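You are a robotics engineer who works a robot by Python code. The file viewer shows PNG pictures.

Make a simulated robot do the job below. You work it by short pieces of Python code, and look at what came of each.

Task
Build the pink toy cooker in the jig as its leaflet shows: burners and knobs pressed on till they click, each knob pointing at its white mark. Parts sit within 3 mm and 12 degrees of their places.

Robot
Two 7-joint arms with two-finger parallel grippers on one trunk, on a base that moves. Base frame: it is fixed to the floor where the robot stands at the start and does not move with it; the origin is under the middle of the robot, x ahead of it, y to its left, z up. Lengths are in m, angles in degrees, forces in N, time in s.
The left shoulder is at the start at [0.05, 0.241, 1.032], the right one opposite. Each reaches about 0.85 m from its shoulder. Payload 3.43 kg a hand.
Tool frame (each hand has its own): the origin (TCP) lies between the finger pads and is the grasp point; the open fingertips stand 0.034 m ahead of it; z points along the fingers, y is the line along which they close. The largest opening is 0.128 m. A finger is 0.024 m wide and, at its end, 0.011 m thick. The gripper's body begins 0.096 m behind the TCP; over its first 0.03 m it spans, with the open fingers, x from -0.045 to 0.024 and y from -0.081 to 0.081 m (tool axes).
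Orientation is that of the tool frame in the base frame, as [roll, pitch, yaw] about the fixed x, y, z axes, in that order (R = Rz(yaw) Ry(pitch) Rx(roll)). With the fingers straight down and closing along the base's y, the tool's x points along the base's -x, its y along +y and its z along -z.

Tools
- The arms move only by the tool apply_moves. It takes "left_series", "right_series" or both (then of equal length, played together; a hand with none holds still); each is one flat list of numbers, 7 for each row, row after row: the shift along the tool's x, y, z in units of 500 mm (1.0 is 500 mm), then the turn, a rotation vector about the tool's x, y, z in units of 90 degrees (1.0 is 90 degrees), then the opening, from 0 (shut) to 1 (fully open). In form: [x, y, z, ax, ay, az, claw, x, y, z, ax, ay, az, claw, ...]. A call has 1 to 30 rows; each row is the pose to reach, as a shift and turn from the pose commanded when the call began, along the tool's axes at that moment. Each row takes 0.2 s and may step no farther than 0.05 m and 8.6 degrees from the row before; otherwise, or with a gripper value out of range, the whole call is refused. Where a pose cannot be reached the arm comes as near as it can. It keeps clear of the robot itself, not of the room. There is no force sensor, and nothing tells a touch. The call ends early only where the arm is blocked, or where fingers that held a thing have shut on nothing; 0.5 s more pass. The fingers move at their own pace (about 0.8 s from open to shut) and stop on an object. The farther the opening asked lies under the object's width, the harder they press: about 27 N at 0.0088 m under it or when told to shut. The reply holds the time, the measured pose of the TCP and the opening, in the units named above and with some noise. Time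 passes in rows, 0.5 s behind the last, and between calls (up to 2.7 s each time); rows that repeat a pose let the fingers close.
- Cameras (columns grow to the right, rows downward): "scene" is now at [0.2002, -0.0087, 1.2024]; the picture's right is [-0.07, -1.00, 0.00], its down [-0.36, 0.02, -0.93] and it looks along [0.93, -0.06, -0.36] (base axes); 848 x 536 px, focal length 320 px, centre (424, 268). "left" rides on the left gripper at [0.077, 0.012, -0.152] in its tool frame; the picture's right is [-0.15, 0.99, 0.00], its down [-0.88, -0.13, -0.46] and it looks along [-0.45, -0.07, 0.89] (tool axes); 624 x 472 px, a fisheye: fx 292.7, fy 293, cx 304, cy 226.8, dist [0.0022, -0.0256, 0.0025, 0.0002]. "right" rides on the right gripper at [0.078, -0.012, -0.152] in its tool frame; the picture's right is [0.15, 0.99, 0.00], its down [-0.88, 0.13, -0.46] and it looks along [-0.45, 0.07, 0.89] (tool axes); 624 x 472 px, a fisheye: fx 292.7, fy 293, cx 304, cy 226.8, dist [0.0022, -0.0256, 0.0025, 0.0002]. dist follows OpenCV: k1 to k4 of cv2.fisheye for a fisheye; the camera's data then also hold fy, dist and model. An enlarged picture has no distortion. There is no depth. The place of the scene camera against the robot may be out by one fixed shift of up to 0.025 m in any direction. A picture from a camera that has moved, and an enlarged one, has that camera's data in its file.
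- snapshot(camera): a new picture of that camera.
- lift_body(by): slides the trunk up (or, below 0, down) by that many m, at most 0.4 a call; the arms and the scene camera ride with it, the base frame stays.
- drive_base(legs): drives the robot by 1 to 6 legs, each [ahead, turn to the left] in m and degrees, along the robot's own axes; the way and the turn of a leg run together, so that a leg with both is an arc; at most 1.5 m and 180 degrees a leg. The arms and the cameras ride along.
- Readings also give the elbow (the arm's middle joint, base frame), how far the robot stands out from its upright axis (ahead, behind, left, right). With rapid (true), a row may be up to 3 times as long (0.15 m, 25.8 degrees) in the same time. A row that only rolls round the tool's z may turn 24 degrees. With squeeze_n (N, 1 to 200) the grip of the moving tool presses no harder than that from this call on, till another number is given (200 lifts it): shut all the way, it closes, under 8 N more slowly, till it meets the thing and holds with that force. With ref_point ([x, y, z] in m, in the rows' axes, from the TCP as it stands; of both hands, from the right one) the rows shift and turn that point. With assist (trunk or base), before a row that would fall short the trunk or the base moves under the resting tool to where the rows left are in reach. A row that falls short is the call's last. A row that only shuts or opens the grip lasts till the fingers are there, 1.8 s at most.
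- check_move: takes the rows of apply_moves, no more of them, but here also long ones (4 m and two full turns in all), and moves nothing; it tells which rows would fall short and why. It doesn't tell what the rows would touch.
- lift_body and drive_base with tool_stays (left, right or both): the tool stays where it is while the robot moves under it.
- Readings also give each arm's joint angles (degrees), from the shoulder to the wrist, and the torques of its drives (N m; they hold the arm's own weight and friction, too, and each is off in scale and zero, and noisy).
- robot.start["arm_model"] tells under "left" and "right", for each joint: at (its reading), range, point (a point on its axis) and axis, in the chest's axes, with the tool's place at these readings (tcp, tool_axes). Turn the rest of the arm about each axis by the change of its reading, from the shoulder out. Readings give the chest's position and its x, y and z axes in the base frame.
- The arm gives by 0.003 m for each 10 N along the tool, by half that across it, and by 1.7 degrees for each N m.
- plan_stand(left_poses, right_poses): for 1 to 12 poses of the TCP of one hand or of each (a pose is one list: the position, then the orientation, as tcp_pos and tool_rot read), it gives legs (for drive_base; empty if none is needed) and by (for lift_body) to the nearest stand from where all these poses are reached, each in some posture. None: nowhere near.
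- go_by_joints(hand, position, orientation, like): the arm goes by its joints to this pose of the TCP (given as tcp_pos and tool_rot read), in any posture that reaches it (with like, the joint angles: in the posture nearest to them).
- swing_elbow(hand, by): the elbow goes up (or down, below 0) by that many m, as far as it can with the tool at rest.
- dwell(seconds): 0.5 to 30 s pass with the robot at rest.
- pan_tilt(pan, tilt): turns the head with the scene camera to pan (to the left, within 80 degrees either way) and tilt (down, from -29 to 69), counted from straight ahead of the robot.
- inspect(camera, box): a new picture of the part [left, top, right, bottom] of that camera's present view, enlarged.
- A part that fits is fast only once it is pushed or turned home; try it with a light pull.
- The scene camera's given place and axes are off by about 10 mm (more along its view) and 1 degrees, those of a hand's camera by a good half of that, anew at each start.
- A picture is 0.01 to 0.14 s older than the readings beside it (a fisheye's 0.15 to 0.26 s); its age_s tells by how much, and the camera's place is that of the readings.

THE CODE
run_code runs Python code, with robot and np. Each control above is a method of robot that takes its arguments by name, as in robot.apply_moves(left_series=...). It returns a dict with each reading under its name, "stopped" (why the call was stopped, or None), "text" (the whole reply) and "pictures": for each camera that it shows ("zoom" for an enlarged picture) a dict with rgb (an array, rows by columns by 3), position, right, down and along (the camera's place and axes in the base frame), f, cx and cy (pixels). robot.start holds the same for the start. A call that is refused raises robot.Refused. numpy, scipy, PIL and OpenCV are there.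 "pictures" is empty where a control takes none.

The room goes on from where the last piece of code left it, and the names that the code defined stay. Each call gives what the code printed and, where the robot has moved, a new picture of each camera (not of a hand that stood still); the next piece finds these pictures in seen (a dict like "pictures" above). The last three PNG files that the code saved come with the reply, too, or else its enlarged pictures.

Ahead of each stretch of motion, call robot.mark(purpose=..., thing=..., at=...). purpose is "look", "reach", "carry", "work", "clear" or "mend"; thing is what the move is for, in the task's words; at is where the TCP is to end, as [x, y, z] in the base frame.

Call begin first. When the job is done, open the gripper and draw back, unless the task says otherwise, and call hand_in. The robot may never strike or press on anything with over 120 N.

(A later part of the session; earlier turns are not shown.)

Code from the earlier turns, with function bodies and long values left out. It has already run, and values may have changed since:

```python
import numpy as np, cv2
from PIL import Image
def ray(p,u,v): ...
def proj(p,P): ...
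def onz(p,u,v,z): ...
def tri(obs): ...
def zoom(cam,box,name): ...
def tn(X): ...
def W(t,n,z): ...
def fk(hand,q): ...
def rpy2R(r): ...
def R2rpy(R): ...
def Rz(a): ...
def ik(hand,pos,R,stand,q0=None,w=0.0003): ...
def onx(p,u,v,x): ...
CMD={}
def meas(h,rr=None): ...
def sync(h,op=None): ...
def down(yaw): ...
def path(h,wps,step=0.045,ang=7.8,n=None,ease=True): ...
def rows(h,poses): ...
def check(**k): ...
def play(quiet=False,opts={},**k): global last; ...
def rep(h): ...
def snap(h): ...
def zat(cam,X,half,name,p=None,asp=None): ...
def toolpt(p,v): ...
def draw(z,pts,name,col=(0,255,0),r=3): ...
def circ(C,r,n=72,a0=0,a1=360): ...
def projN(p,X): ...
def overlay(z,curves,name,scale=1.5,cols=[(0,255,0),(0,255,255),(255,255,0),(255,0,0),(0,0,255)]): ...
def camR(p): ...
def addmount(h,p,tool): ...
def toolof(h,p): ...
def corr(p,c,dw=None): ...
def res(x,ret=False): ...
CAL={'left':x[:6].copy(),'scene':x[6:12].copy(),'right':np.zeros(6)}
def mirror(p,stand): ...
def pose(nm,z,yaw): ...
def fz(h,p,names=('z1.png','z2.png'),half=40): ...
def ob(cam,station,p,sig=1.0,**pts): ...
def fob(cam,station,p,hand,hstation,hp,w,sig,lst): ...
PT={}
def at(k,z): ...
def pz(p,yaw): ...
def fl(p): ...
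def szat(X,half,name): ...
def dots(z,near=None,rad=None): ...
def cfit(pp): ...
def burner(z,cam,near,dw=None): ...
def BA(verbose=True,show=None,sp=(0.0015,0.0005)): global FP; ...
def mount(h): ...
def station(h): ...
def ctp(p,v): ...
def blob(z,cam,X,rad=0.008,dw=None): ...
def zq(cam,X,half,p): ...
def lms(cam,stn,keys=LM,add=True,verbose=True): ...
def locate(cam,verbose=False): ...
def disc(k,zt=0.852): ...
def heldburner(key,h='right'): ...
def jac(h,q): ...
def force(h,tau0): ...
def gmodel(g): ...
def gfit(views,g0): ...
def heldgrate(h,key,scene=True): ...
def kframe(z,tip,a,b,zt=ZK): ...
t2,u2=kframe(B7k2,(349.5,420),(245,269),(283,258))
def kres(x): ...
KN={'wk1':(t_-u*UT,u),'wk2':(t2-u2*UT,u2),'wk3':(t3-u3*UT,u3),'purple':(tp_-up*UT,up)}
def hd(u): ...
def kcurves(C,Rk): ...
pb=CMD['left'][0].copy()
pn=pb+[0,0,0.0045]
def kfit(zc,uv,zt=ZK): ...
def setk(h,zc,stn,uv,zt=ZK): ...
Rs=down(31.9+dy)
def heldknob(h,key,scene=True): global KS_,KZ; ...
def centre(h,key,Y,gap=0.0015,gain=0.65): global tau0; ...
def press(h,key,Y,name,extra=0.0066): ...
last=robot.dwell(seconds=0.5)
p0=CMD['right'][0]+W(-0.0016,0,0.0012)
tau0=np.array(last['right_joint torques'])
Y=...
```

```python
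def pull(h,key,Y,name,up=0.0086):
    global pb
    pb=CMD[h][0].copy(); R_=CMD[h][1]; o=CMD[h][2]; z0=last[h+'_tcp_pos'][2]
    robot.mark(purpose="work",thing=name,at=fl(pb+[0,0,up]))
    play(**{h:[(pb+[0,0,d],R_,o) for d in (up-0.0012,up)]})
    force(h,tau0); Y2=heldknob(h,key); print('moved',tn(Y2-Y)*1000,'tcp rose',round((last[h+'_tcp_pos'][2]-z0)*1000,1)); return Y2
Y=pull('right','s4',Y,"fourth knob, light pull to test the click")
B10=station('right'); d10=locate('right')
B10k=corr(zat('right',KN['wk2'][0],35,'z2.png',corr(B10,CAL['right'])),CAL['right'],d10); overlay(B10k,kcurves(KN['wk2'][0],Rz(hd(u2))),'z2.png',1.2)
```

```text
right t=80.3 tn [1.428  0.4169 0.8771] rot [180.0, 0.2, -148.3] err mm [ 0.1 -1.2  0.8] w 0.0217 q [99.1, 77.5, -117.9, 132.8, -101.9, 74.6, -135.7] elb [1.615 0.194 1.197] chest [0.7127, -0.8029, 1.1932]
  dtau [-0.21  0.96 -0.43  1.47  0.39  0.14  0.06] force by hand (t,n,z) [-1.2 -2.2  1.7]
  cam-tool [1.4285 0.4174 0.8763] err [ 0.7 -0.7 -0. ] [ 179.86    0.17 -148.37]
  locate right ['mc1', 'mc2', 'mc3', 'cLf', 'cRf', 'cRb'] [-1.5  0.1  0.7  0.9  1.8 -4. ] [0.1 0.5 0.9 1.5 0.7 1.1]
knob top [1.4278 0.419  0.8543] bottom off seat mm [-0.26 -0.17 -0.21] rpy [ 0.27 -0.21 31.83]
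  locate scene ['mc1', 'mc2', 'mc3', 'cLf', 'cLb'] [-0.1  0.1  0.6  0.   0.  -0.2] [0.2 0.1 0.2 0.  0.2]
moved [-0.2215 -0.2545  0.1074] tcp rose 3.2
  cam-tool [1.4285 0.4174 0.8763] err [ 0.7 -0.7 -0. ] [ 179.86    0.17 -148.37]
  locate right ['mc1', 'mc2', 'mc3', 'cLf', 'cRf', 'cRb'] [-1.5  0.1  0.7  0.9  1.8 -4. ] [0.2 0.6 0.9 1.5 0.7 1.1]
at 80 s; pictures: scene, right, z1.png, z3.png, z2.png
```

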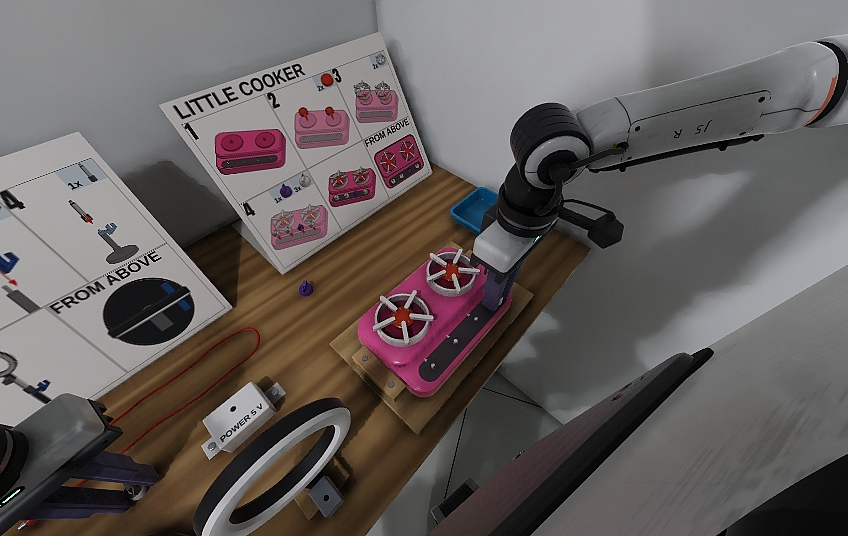

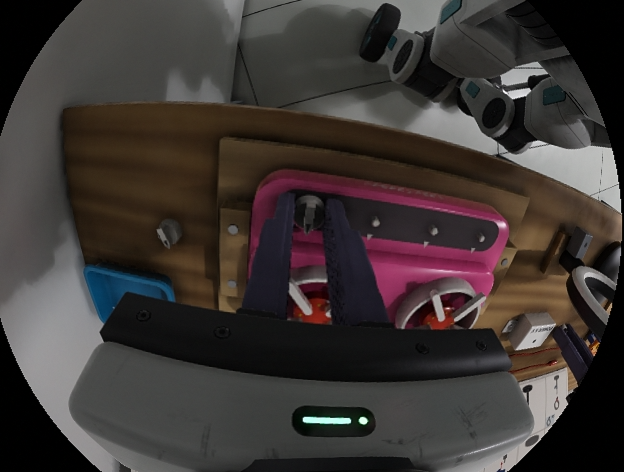

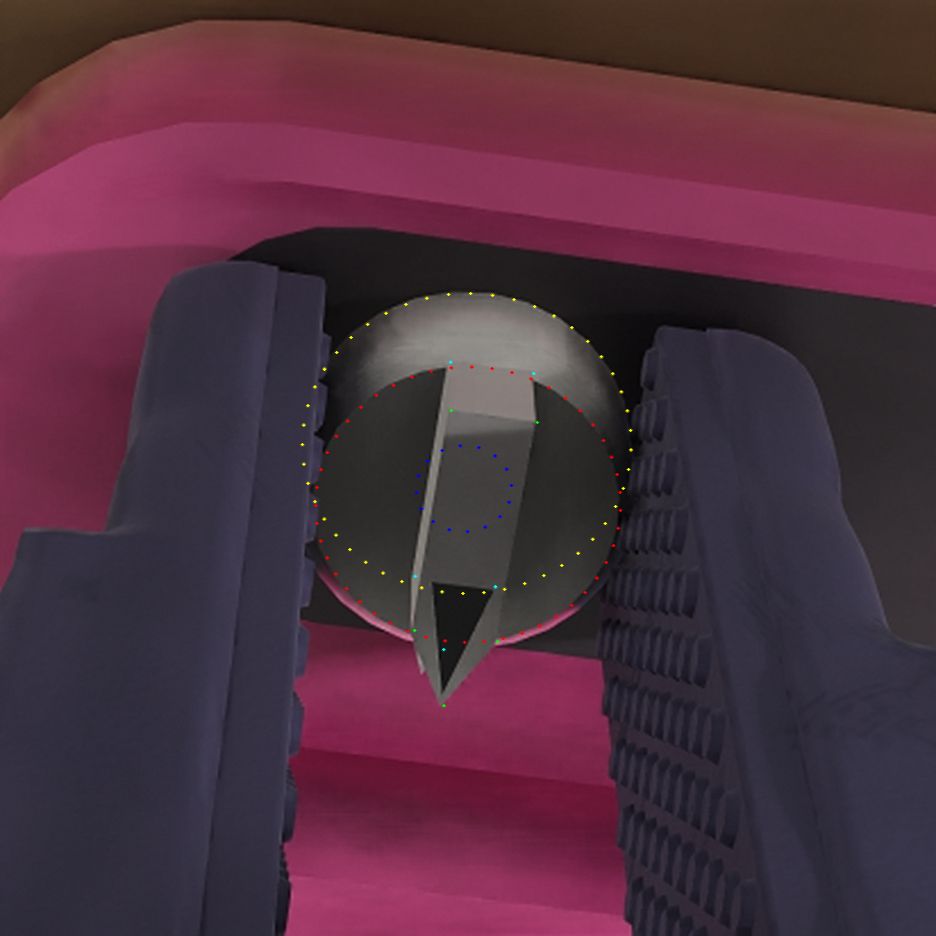

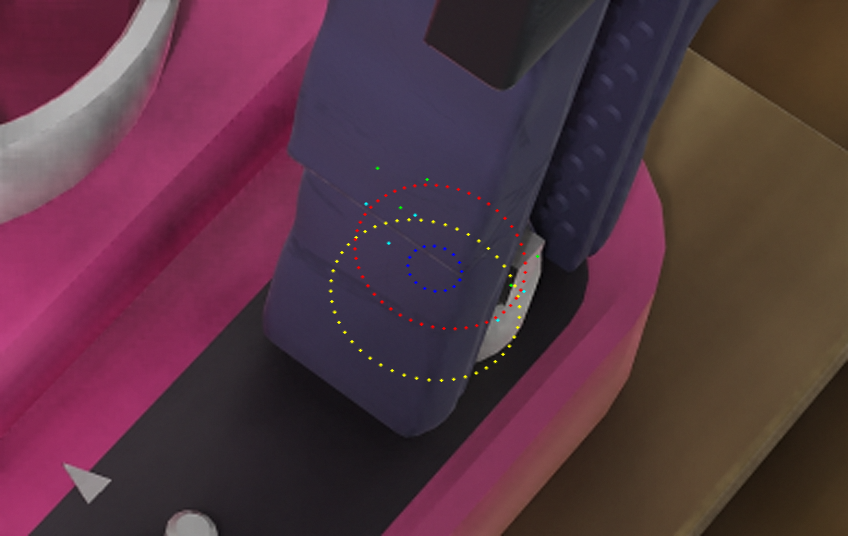

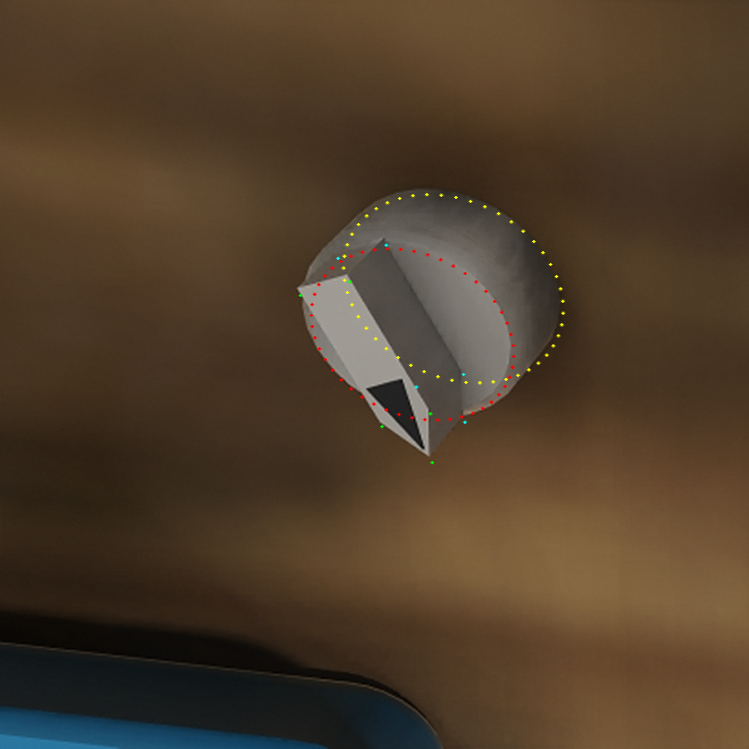

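```python
robot.mark(purpose="mend",thing="fourth knob, lifted clear to press again",at=fl(pb+[0,0,0.014]))
play(right=[(pb+[0,0,0.0135],Rs,0.014),(pb+[0,0,0.014],Rs,0.014)]); tau0=np.array(last['right_joint torques'])
Y=heldknob('right','s4')
if np.linalg.norm((Y-PT['s4'])[:2])<0.001: Y=press('right','s4',Y,"white knob, pressed on the fourth shaft",extra=0.0085)
print(CMD['right'][0][2]-pb[2])
```

```text
right t=81.1 tn [1.4273 0.4155 0.8821] rot [179.8, 0.0, -148.3] err mm [-0.5 -2.6  0.4] w 0.0217 q [99.6, 77.9, -117.4, 133.2, -101.0, 75.5, -135.9] elb [1.618 0.193 1.2  ] chest [0.7127, -0.8027, 1.1932]
  cam-tool [1.4286 0.4169 0.8813] err [ 0.7 -1.2 -0.4] [ 179.78    0.05 -148.36]
  locate right ['mc1', 'mc2', 'mc3', 'cLf', 'cRf', 'cRb'] [-0.9  1.1  0.7 -0.3  1.5 -1.2] [0.4 0.6 0.8 1.6 0.5 0.9]
knob top [1.4272 0.4172 0.8622] bottom off seat mm [-0.84 -2.01  7.69] rpy [ 0.4  -0.05 31.85]
  locate scene ['mc1', 'mc2', 'mc3', 'cLf', 'cLb'] [-0.2  0.2  0.6  0.   0.1 -0.2] [0.4 0.1 0.1 0.2 0.3]
0.014000000000000012
at 81 s; pictures: scene, right, z1.png, z3.png
```

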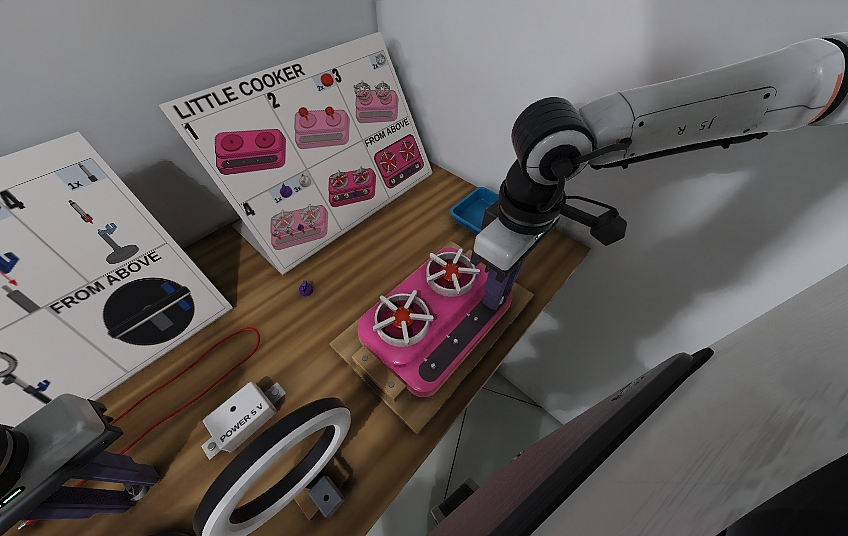

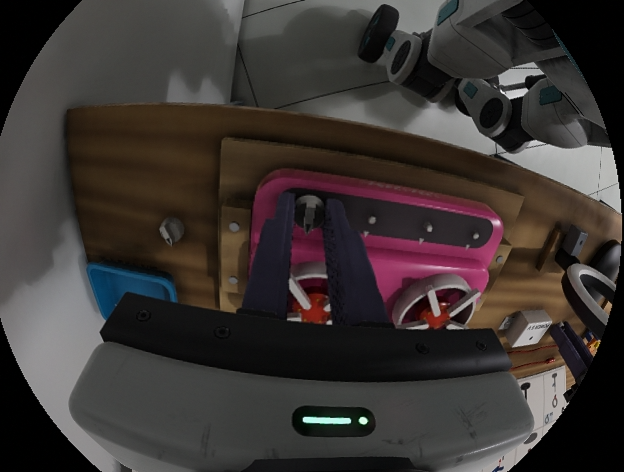

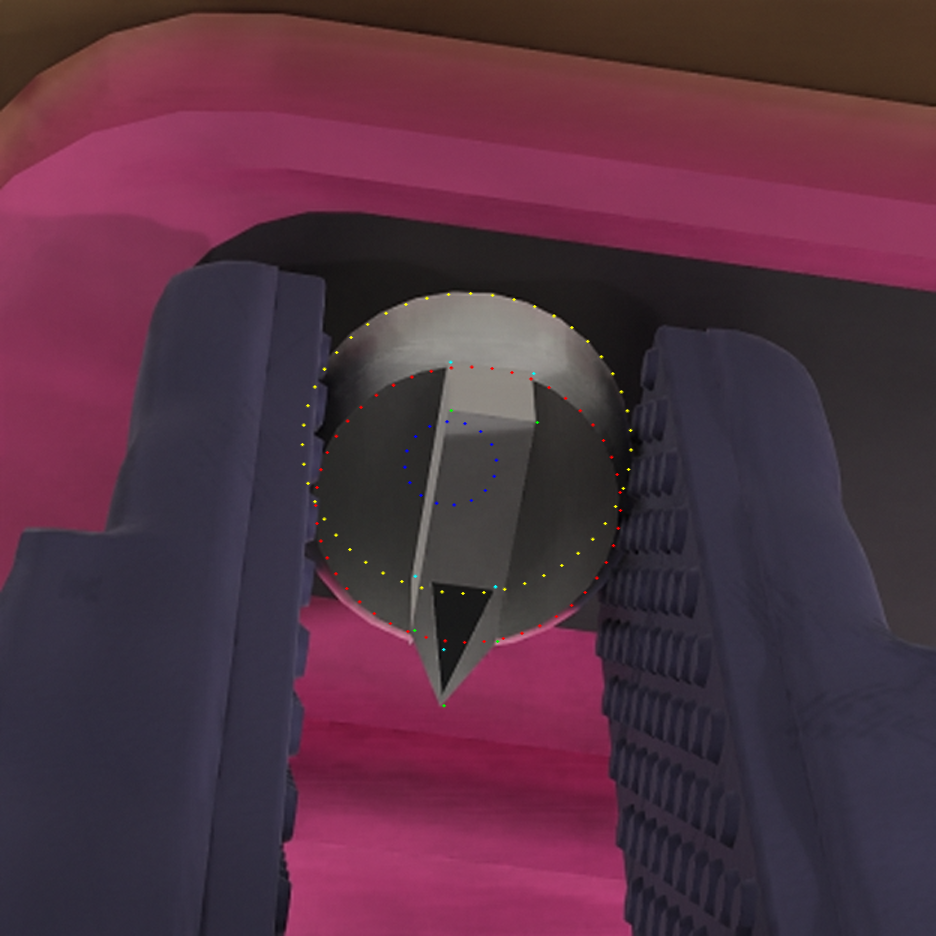

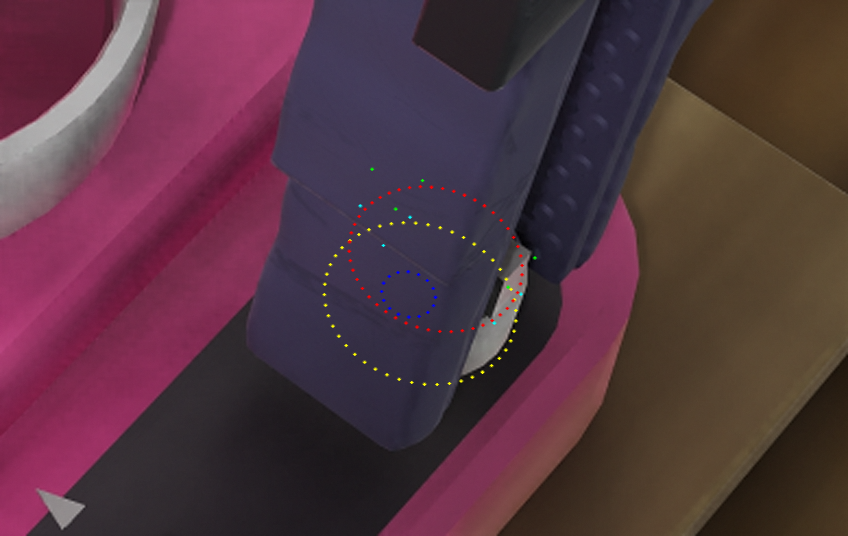

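```python
p0=CMD['right'][0]+W(0.0005,0.0014,0)
play(right=[(p0+[0,0,0.0008],Rs,0.014),(p0,Rs,0.014)]); tau0=np.array(last['right_joint torques'])
Y=heldknob('right','s4')
if np.linalg.norm((Y-PT['s4'])[:2])<0.001: Y=press('right','s4',Y,"white knob, pressed on the fourth shaft",extra=0.0085)
print(CMD['right'][0][2]-pb[2])
```

```text
right t=81.6 tn [1.4286 0.4181 0.8828] rot [179.8, 0.0, -148.3] err mm [ 0.3 -1.4  1.1] w 0.0217 q [99.6, 77.6, -117.3, 132.8, -100.8, 75.4, -136.0] elb [1.614 0.195 1.197] chest [0.7126, -0.8027, 1.1932]
  cam-tool [1.4281 0.4187 0.8808] err [-0.3 -0.8 -0.9] [ 179.77   -0.01 -148.35]
  locate right ['mc1', 'mc2', 'mc3', 'cLf', 'cRf', 'cRb'] [-1.2  0.8  0.3 -0.4  0.6 -0.5] [0.4 0.2 1.1 1.5 0.8 0.7]
knob top [1.4275 0.4185 0.8623] bottom off seat mm [-0.54 -0.77  7.8 ] rpy [ 0.39 -0.01 31.83]
  locate scene ['mc1', 'mc2', 'mc3', 'cLf', 'cLb'] [-0.1  0.1  0.6  0.1  0.1 -0.3] [0.4 0.1 0.1 0.1 0.3]
right t=82.8 tn [1.4278 0.4183 0.872 ] rot [-179.8, -0.2, -148.2] err mm [-0.9 -1.7  6.6] w 0.0224 q [97.8, 76.7, -117.8, 131.8, -102.5, 74.0, -135.7] elb [1.614 0.202 1.196] chest [0.7108, -0.8023, 1.1928]
  dtau [-3.24 -0.17 -3.46 -1.45 -0.66 -1.59 -0.05] force by hand (t,n,z) [ -2.5   6.6 -22.3]
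  cam-tool [1.4289 0.4199 0.8713] err [ 0.2 -0.1  5.9] [-179.88   -0.09 -148.24]
  locate right ['mc1', 'mc2', 'mc3', 'cLf', 'cRf', 'cRb'] [ 0.6  1.9 -0.5 -0.7  0.7  0.6] [0.4 0.8 0.5 0.8 0.5 0.7]
knob top [1.428  0.4195 0.8539] bottom off seat mm [ 0.    0.23 -0.6 ] rpy [ 0.17  0.07 31.89]
  locate scene ['mc1', 'mc2', 'mc3', 'cLf', 'cLb'] [-0.1  0.2  0.5  0.   0.  -0.2] [0.2 0.1 0.  0.1 0.2]
-0.002301798636728747
at 83 s; pictures: scene, right, z1.png, z3.png
```

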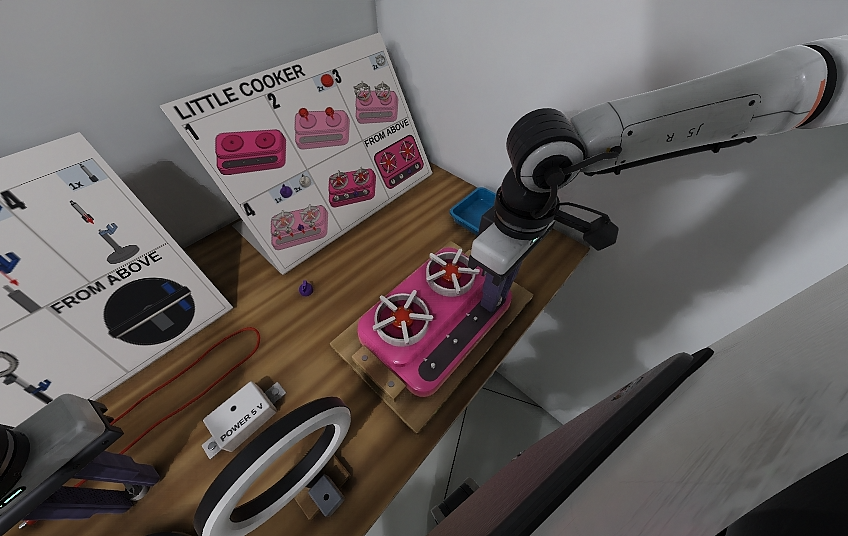

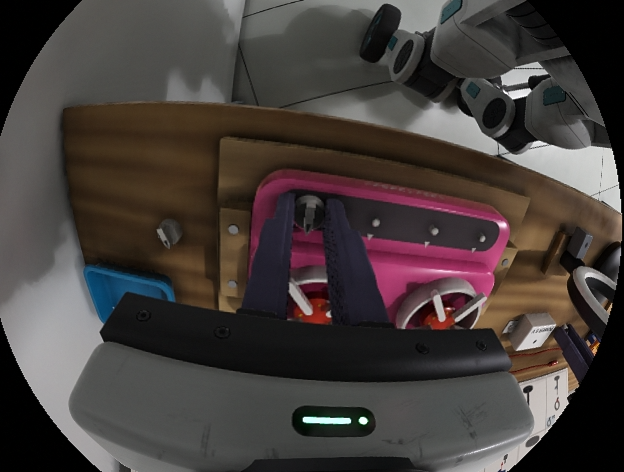

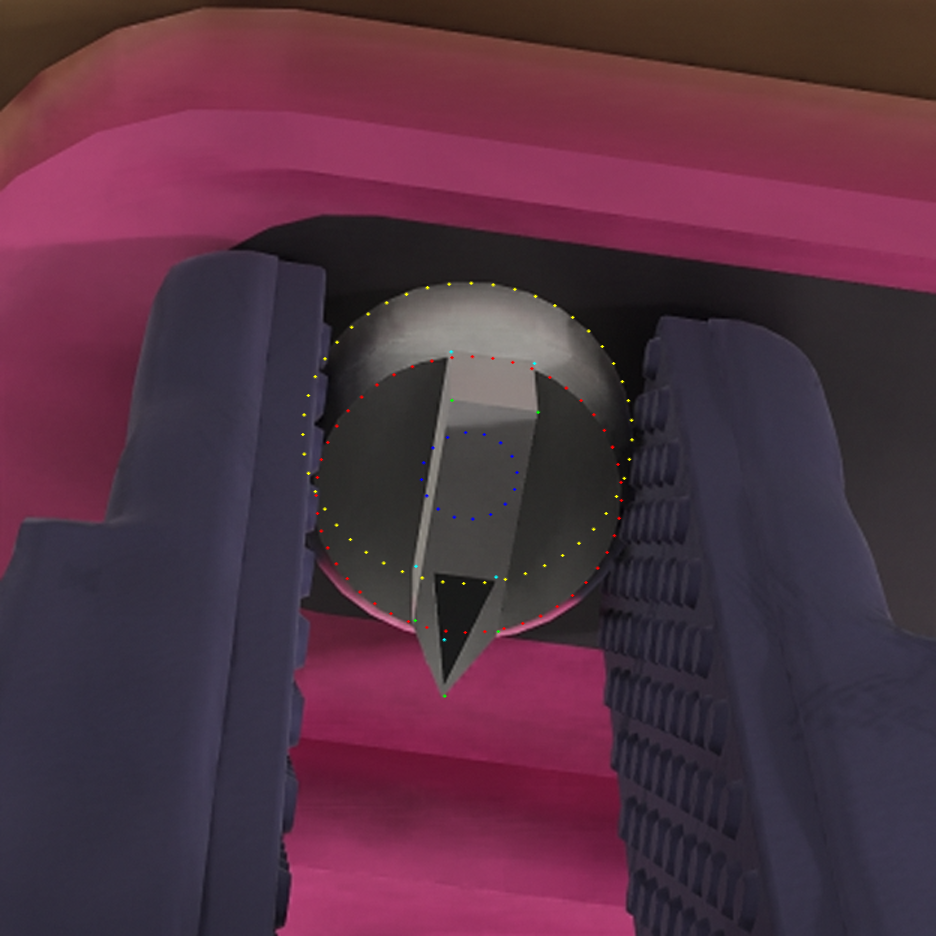

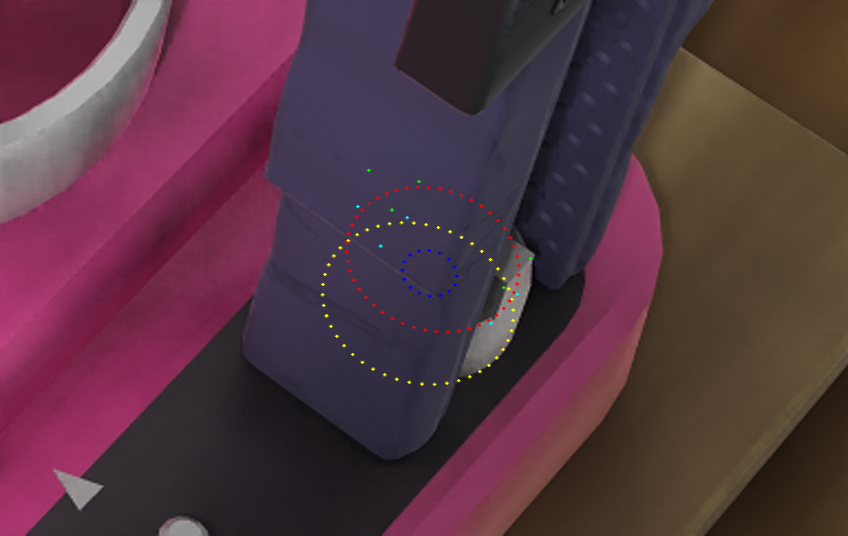

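```python
def pull(h,key,Y,name,zneutral,lift=0.0012):
    global pn
    pb=CMD[h][0].copy(); R_=CMD[h][1]; o=CMD[h][2]; z0=last[h+'_tcp_pos'][2]; pn=np.r_[pb[:2],zneutral]
    robot.mark(purpose="work",thing=name,at=fl(pn+[0,0,lift]))
    play(**{h:[(pn+[0,0,d],R_,o) for d in (-0.001,lift-0.0002,lift)]})
    force(h,tau0); Y2=heldknob(h,key); print('moved',tn(Y2-Y)*1000,'tcp rose',round((last[h+'_tcp_pos'][2]-z0)*1000,1)); return Y2
Y=pull('right','s4',Y,"fourth knob, light pull to test the click",0.8733)
```

```text
right t=83.7 tn [1.4284 0.4185 0.8754] rot [-179.9, -0.1, -148.3] err mm [-0.3 -1.5  0.9] w 0.0215 q [98.1, 76.9, -117.3, 132.3, -102.0, 74.6, -135.5] elb [1.613 0.199 1.196] chest [0.7127, -0.8032, 1.1922]
  dtau [ 1.12  0.39  0.3   0.67 -0.02 -0.26  0.01] force by hand (t,n,z) [-0.9  0.5  1.6]
  cam-tool [1.4287 0.4196 0.8736] err [-0.  -0.4 -0.9] [-179.96   -0.05 -148.24]
  locate right ['mc1', 'mc2', 'mc3', 'cLf', 'cRf', 'cRb'] [-0.7  1.2 -0.9  0.2  1.5 -2.4] [0.2 0.5 1.  1.5 0.4 1.2]
knob top [1.4278 0.4203 0.8531] bottom off seat mm [-0.2   1.11 -1.35] rpy [ 0.16  0.03 31.88]
  locate scene ['mc1', 'mc2', 'mc3', 'cLf', 'cLb'] [-0.2  0.1  0.7  0.   0.  -0.2] [0.4 0.1 0.1 0.2 0.3]
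moved [-0.2028  0.884  -0.7541] tcp rose 3.4
at 84 s; pictures: scene, z1.png, z3.png
```

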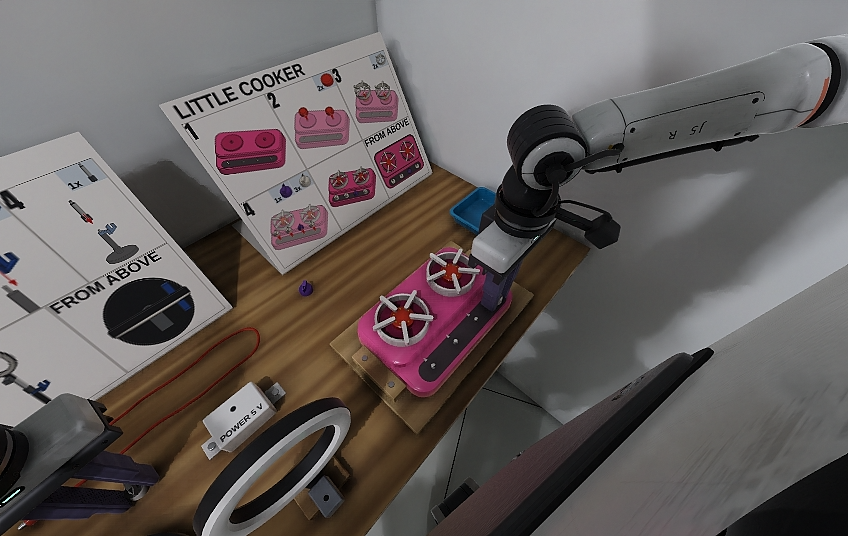

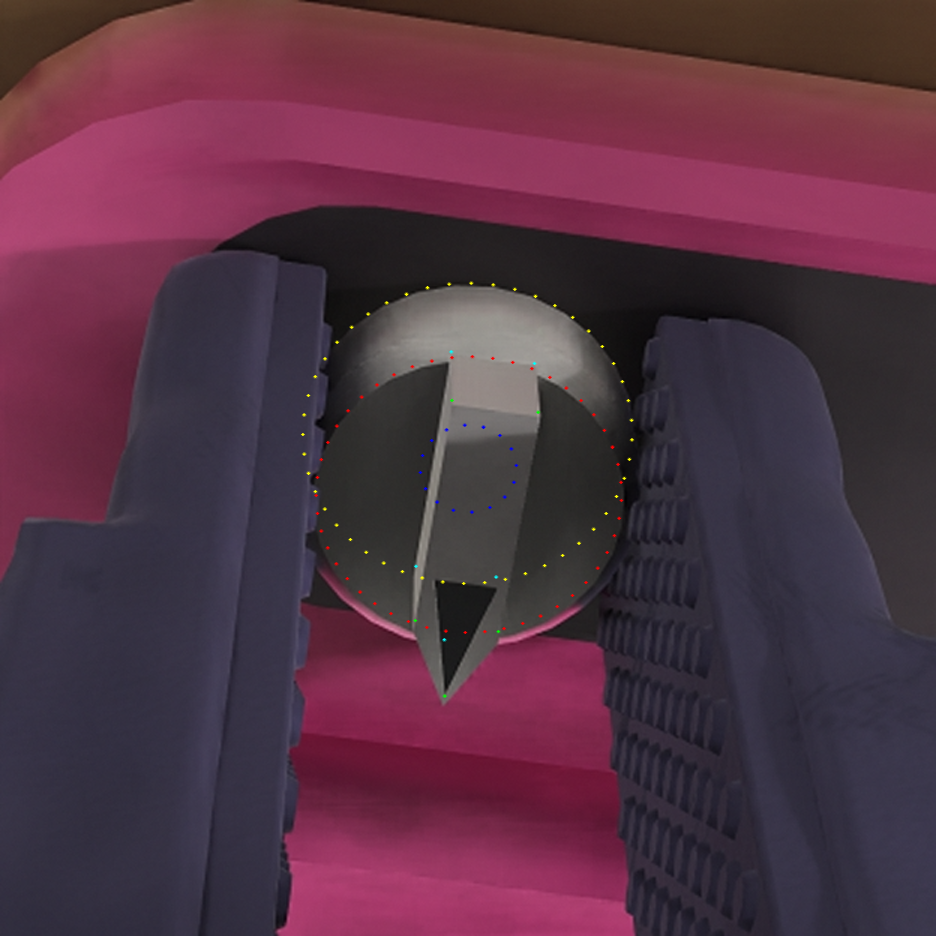

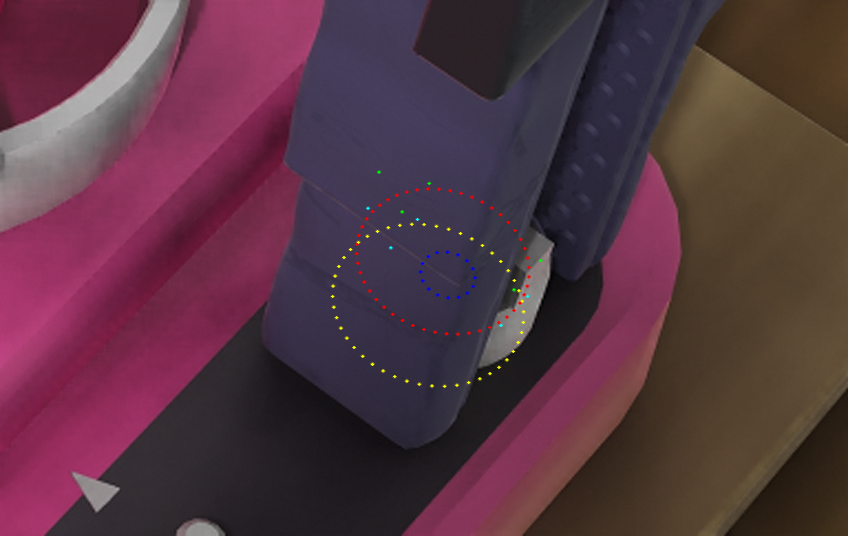

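```python
robot.mark(purpose="mend",thing="fourth knob, lifted clear to press again",at=fl(pn+[0,0,0.008]))
p0=pn+W(0,-0.0003,0.0075)
play(right=[(p0-[0,0,0.0004],Rs,0.014),(p0,Rs,0.014)]); force('right',tau0); tau0=np.array(last['right_joint torques'])
Y=heldknob('right','s4')
Image.fromarray(KZ['rgb']).resize((1248,1248),Image.BICUBIC).crop((300,300,950,1000)).save('z2.png')
print(last['chest axes'])
```

```text
right t=84.4 tn [1.4284 0.4205 0.8817] rot [-180.0, 0.0, -148.3] err mm [-0.3  0.9  0.9] w 0.0215 q [98.8, 77.4, -116.6, 132.7, -101.1, 75.5, -135.8] elb [1.612 0.196 1.196] chest [0.7128, -0.8031, 1.1922]
  dtau [ 0.63 -0.3  -0.13  0.31 -0.03  0.13  0.03] force by hand (t,n,z) [ 0.2 -0.5  0.9]
  cam-tool [1.4284 0.4194 0.8804] err [-0.3 -0.2 -0.4] [ 179.99    0.   -148.31]
  locate right ['mc1', 'mc2', 'mc3', 'cLf', 'cRf', 'cRb'] [-0.6  0.8  0.2  0.2  1.6 -2.2] [0.3 0.2 0.9 1.2 0.3 0.9]
knob top [1.4273 0.4203 0.8603] bottom off seat mm [-0.69  1.11  5.82] rpy [ 0.2  -0.03 31.86]
  locate scene ['mc1', 'mc2', 'mc3', 'cLf', 'cLb'] [-0.2  0.1  0.5  0.1  0.  -0.3] [0.4 0.1 0.1 0.1 0.3]
[[0.942, 0.3356, -0.0001], [-0.3356, 0.942, 0.0], [0.0001, 0.0, 1.0]]
at 84 s; pictures: scene, right, z1.png, z3.png, z2.png
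```

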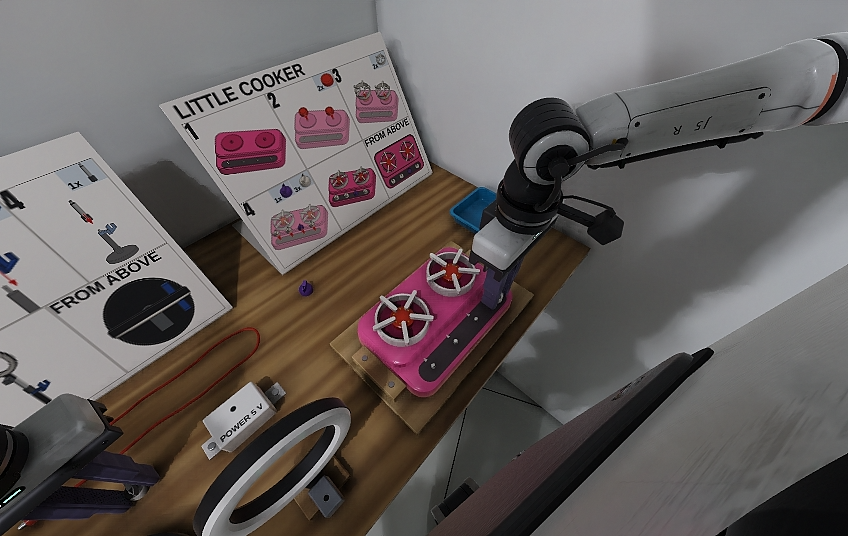

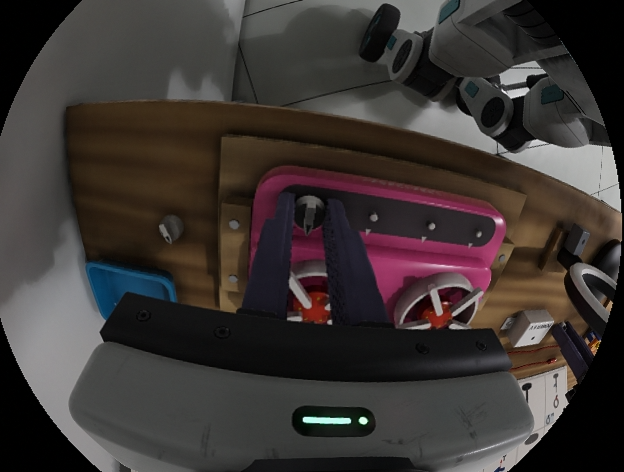

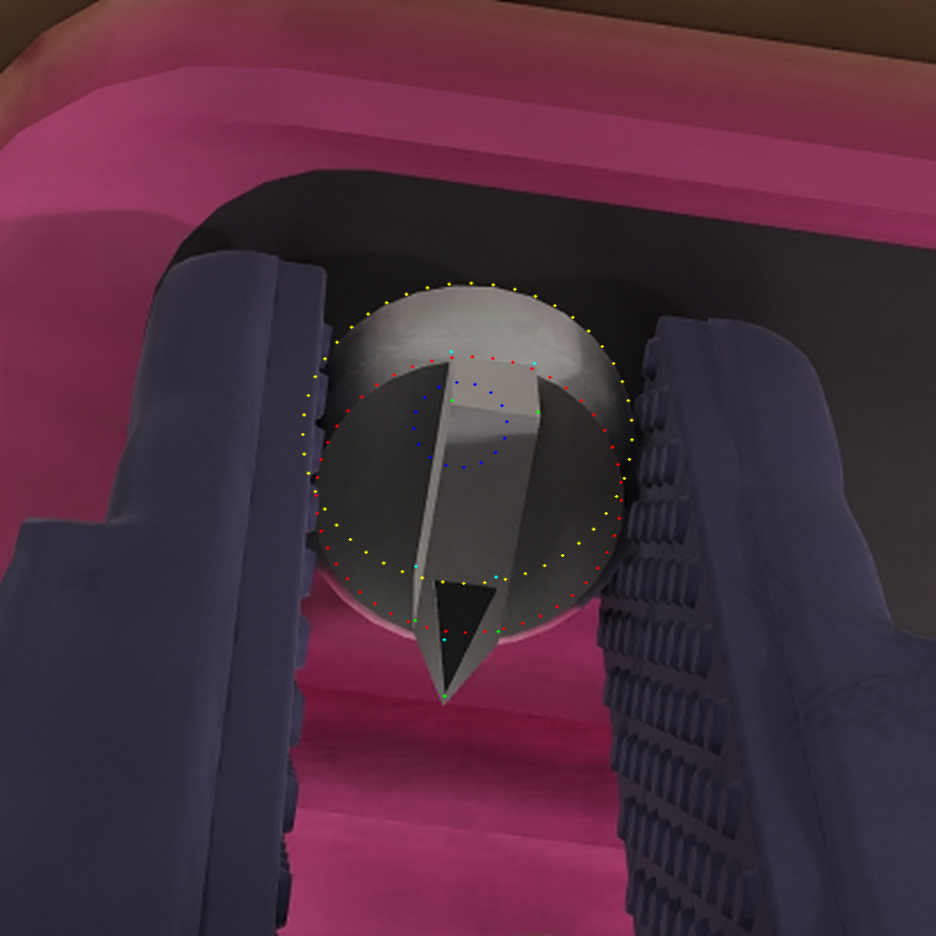

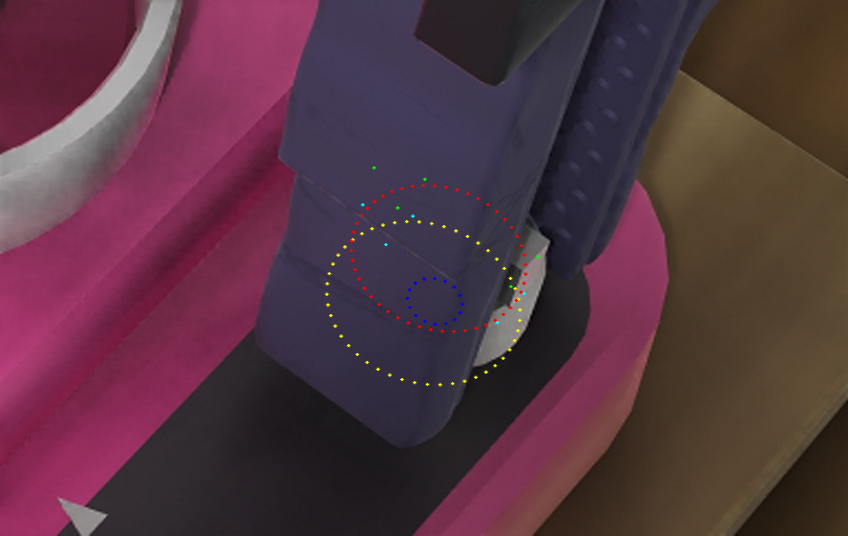

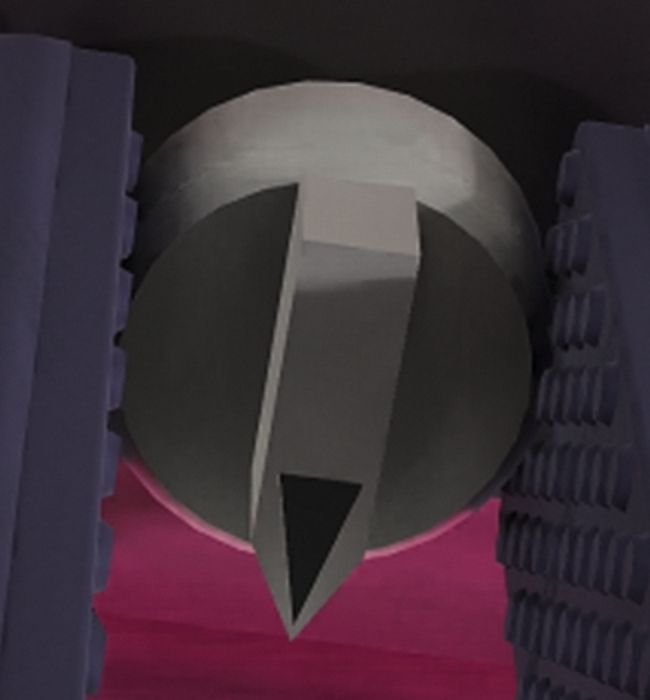

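```python
def u15(a): return tuple((np.array(a)+0.5)/1.5-0.5)
Xc,e=tri([(KZ,*u15((452,406))),(KS_,549,241)]); print(tn(Xc),e)
Bk=station('right')
kin,dy=setk('right',KZ,Bk,[u15(a) for a in [(443,704),(452,406),(539,418)]],zt=Xc[2])
Y=heldknob('right','s4')
if np.linalg.norm((Y-PT['s4'])[:2])<0.0011: Y=press('right','s4',Y,"white knob, pressed on the fourth shaft",extra=0.006)
print(CMD['right'][0][2])
```

```text
[1.4303 0.4091 0.8638] [0.0002861232998608918, 0.0002861232998612716]
  cam-tool [1.4284 0.4194 0.8804] err [-0.3 -0.2 -0.4] [ 179.99    0.   -148.31]
  knob [1.4276 0.4191 0.8638] heading 31.6 len 0.0214
  in tool [0.0003 0.0008 0.0166] 180.11321176508352
  cam-tool [1.4284 0.4194 0.8804] err [-0.3 -0.2 -0.4] [ 179.99    0.   -148.31]
  locate right ['mc1', 'mc2', 'mc3', 'cLf', 'cRf', 'cRb'] [-0.6  0.8  0.2  0.2  1.6 -2.2] [0.3 0.2 0.9 1.2 0.3 0.9]
knob top [1.4276 0.4191 0.8638] bottom off seat mm [-0.38 -0.1   9.3 ] rpy [-0.   -0.   31.58]
  locate scene ['mc1', 'mc2', 'mc3', 'cLf', 'cLb'] [-0.2  0.1  0.6  0.1  0.  -0.3] [0.4 0.1 0.1 0.1 0.3]
right t=85.6 tn [1.4281 0.4186 0.8715] rot [-179.9, 0.0, -148.3] err mm [-0.8 -1.2  6. ] w 0.0215 q [97.2, 76.9, -117.2, 131.9, -102.6, 74.1, -135.8] elb [1.614 0.199 1.194] chest [0.7111, -0.803, 1.1921]
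  dtau [-3.82  0.28 -2.85 -1.18 -0.25 -1.24 -0.06] force by hand (t,n,z) [ -2.6   4.5 -18.5]
  cam-tool [1.4281 0.419  0.8709] err [-0.8 -0.7  5.4] [-179.94    0.02 -148.27]
  locate right ['mc1', 'mc2', 'mc3', 'cLf', 'cRf', 'cRb'] [-0.1  1.2 -0.5  0.7  0.8 -1. ] [0.5 0.7 0.8 1.2 0.5 1.1]
knob top [1.4282 0.4187 0.8554] bottom off seat mm [ 0.3  -0.55  0.93] rpy [-0.04 -0.01 31.58]
  locate scene ['mc1', 'mc2', 'mc3', 'cLf', 'cLb'] [-0.1  0.1  0.6  0.1  0.1 -0.3] [0.2 0.2 0.1 0.1 0.3]
0.8654950313751805
at 86 s; pictures: scene, right, z1.png, z3.png
```

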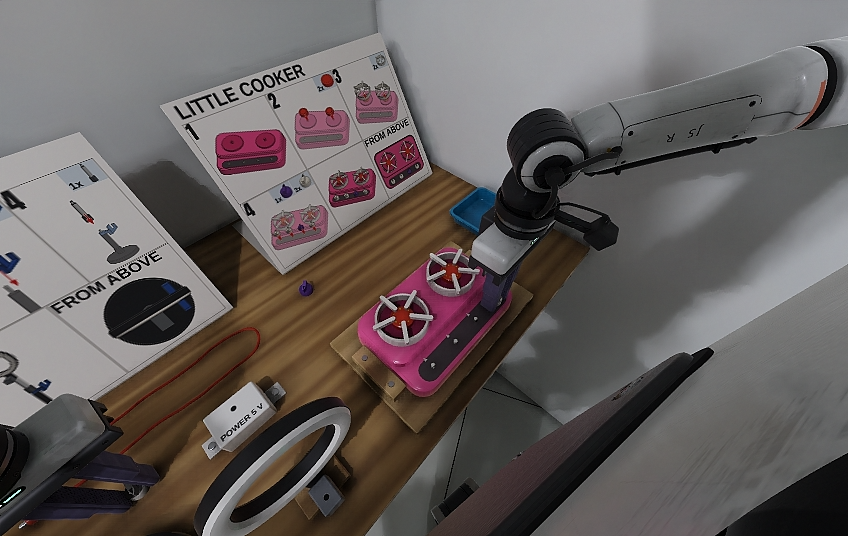

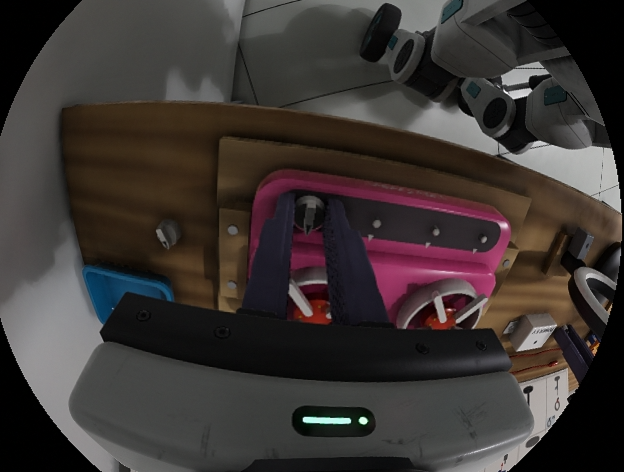

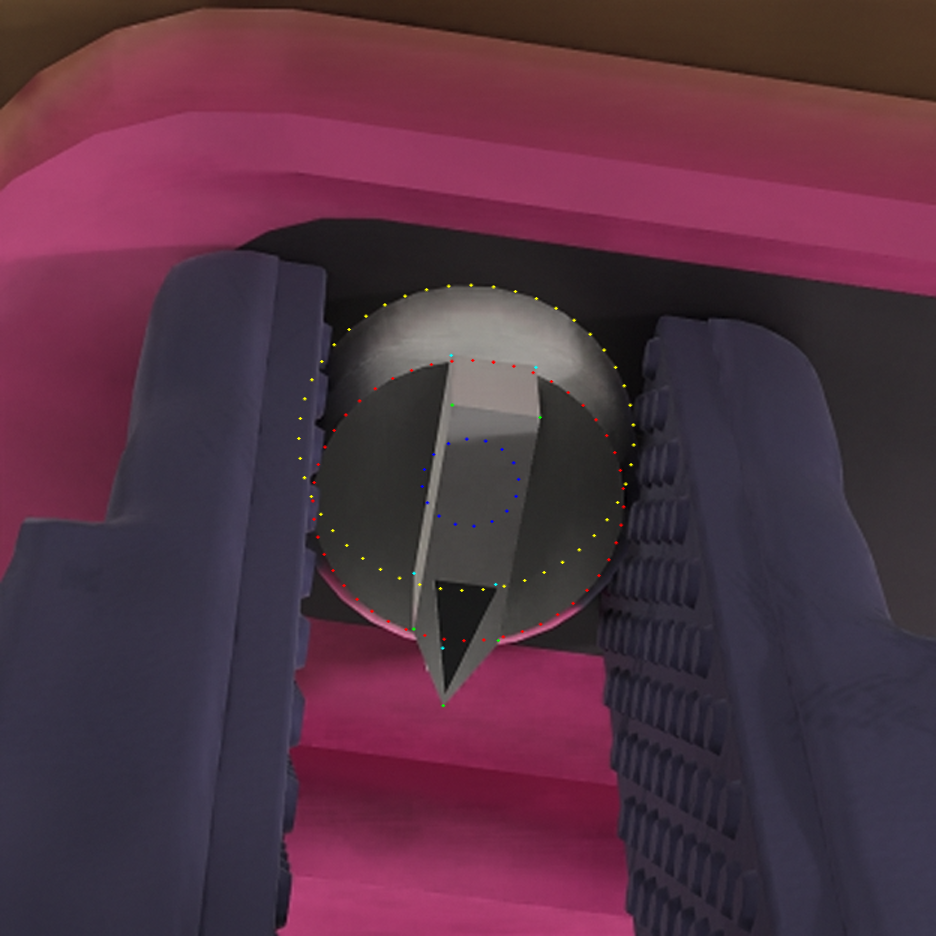

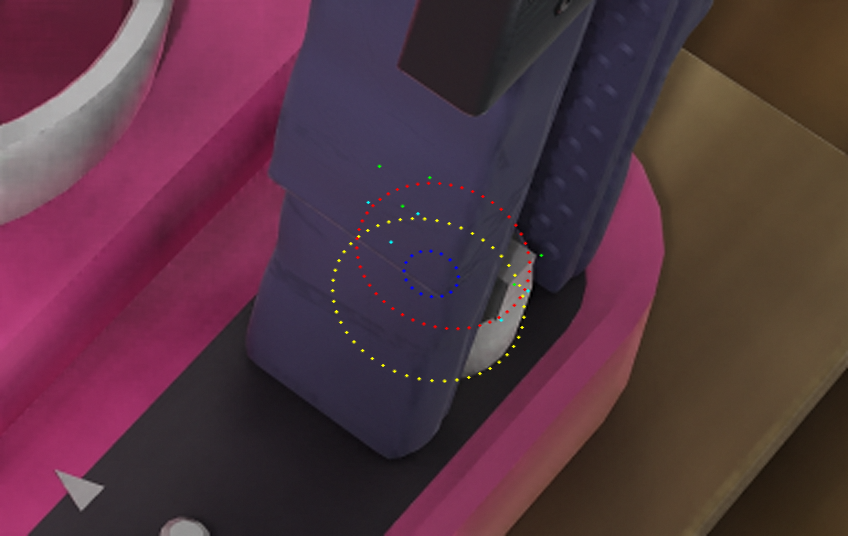

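```python
def rect(zc,X,name=None,half=0.022,n=500):
    # scene picture resampled about a fixed world point, so pictures can be compared
    d=X-zc['position']; d/=np.linalg.norm(d); e1=np.cross(d,[0,0,1]); e1/=np.linalg.norm(e1); e2=np.cross(d,e1)
    g=np.linspace(-half,half,n); Pw=X+g[None,:,None]*e1+g[:,None,None]*e2
    uv=projN(zc,Pw.reshape(-1,3)).reshape(n,n,2).astype(np.float32)
    return cv2.remap(np.ascontiguousarray(zc['rgb']),uv[...,0],uv[...,1],cv2.INTER_CUBIC)
def sidebyside(zs,X,name):
    im=np.hstack([rect(z_,X) for z_ in zs]).copy()
    for y_ in range(0,500,50): im[y_,::6]=(0,255,0)
    Image.fromarray(im).save(name)
def slidepull(h,key,name,zneutral,sq=3):
    global pn
    K0=KS_; pb=CMD[h][0].copy(); R_=CMD[h][1]; o=CMD[h][2]; z0=last[h+'_tcp_pos'][2]; pn=np.r_[pb[:2],zneutral]
    robot.mark(purpose="work",thing=name,at=fl(pn+[0,0,0.004]))
    play(**{h:[(pn-[0,0,0.002],R_,o),(pn-[0,0,0.001],R_,o)]},opts=dict(squeeze_n=sq))
    play(**{h:[(pn+[0,0,d],R_,o) for d in (0.001,0.0025,0.004)]})
    force(h,tau0); Y2=heldknob(h,key); print('tcp rose',round((last[h+'_tcp_pos'][2]-z0)*1000,1))
    sidebyside([K0,KS_],at(key,0.846),'z2.png'); return Y2
Y=slidepull('right','s4',"fourth knob, light pull to test the click",0.8712)
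```

```text
right t=86.1 tn [1.4281 0.4186 0.8715] rot [-180.0, 0.0, -148.2] err mm [-0.8 -1.2  1.3] w 0.0224 q [97.2, 77.0, -117.0, 132.1, -102.5, 74.2, -135.7] elb [1.614 0.199 1.194] chest [0.7125, -0.8031, 1.1922]
right t=87.0 tn [1.4287 0.4186 0.8738] rot [-179.9, -0.1, -148.3] err mm [-0.3 -1.2 -1.4] w 0.0225 q [97.4, 77.0, -116.7, 132.2, -102.1, 74.7, -135.6] elb [1.614 0.199 1.194] chest [0.712, -0.8032, 1.1919]
  dtau [ 1.72 -0.06  1.75  0.45  0.06 -0.29  0.03] force by hand (t,n,z) [-1.   0.7  6.1]
  cam-tool [1.4286 0.4198 0.8728] err [-0.3  0.  -2.4] [ 179.98   -0.09 -148.33]
  locate right ['mc1', 'mc2', 'mc3', 'cLf', 'cRf', 'cRb'] [-0.7  1.2  0.8 -0.   0.8 -2.4] [0.4 0.4 0.9 1.4 0.3 0.9]
knob top [1.4282 0.4187 0.8559] bottom off seat mm [ 0.27 -0.56  1.36] rpy [ 0.02  0.12 31.59]
  locate scene ['mc1', 'mc2', 'mc3', 'cLf', 'cLb'] [-0.1  0.2  0.6  0.   0.1 -0.3] [0.3 0.2 0.2 0.  0.3]
tcp rose 2.3
at 87 s; pictures: scene, z1.png, z3.png, z2.png
```

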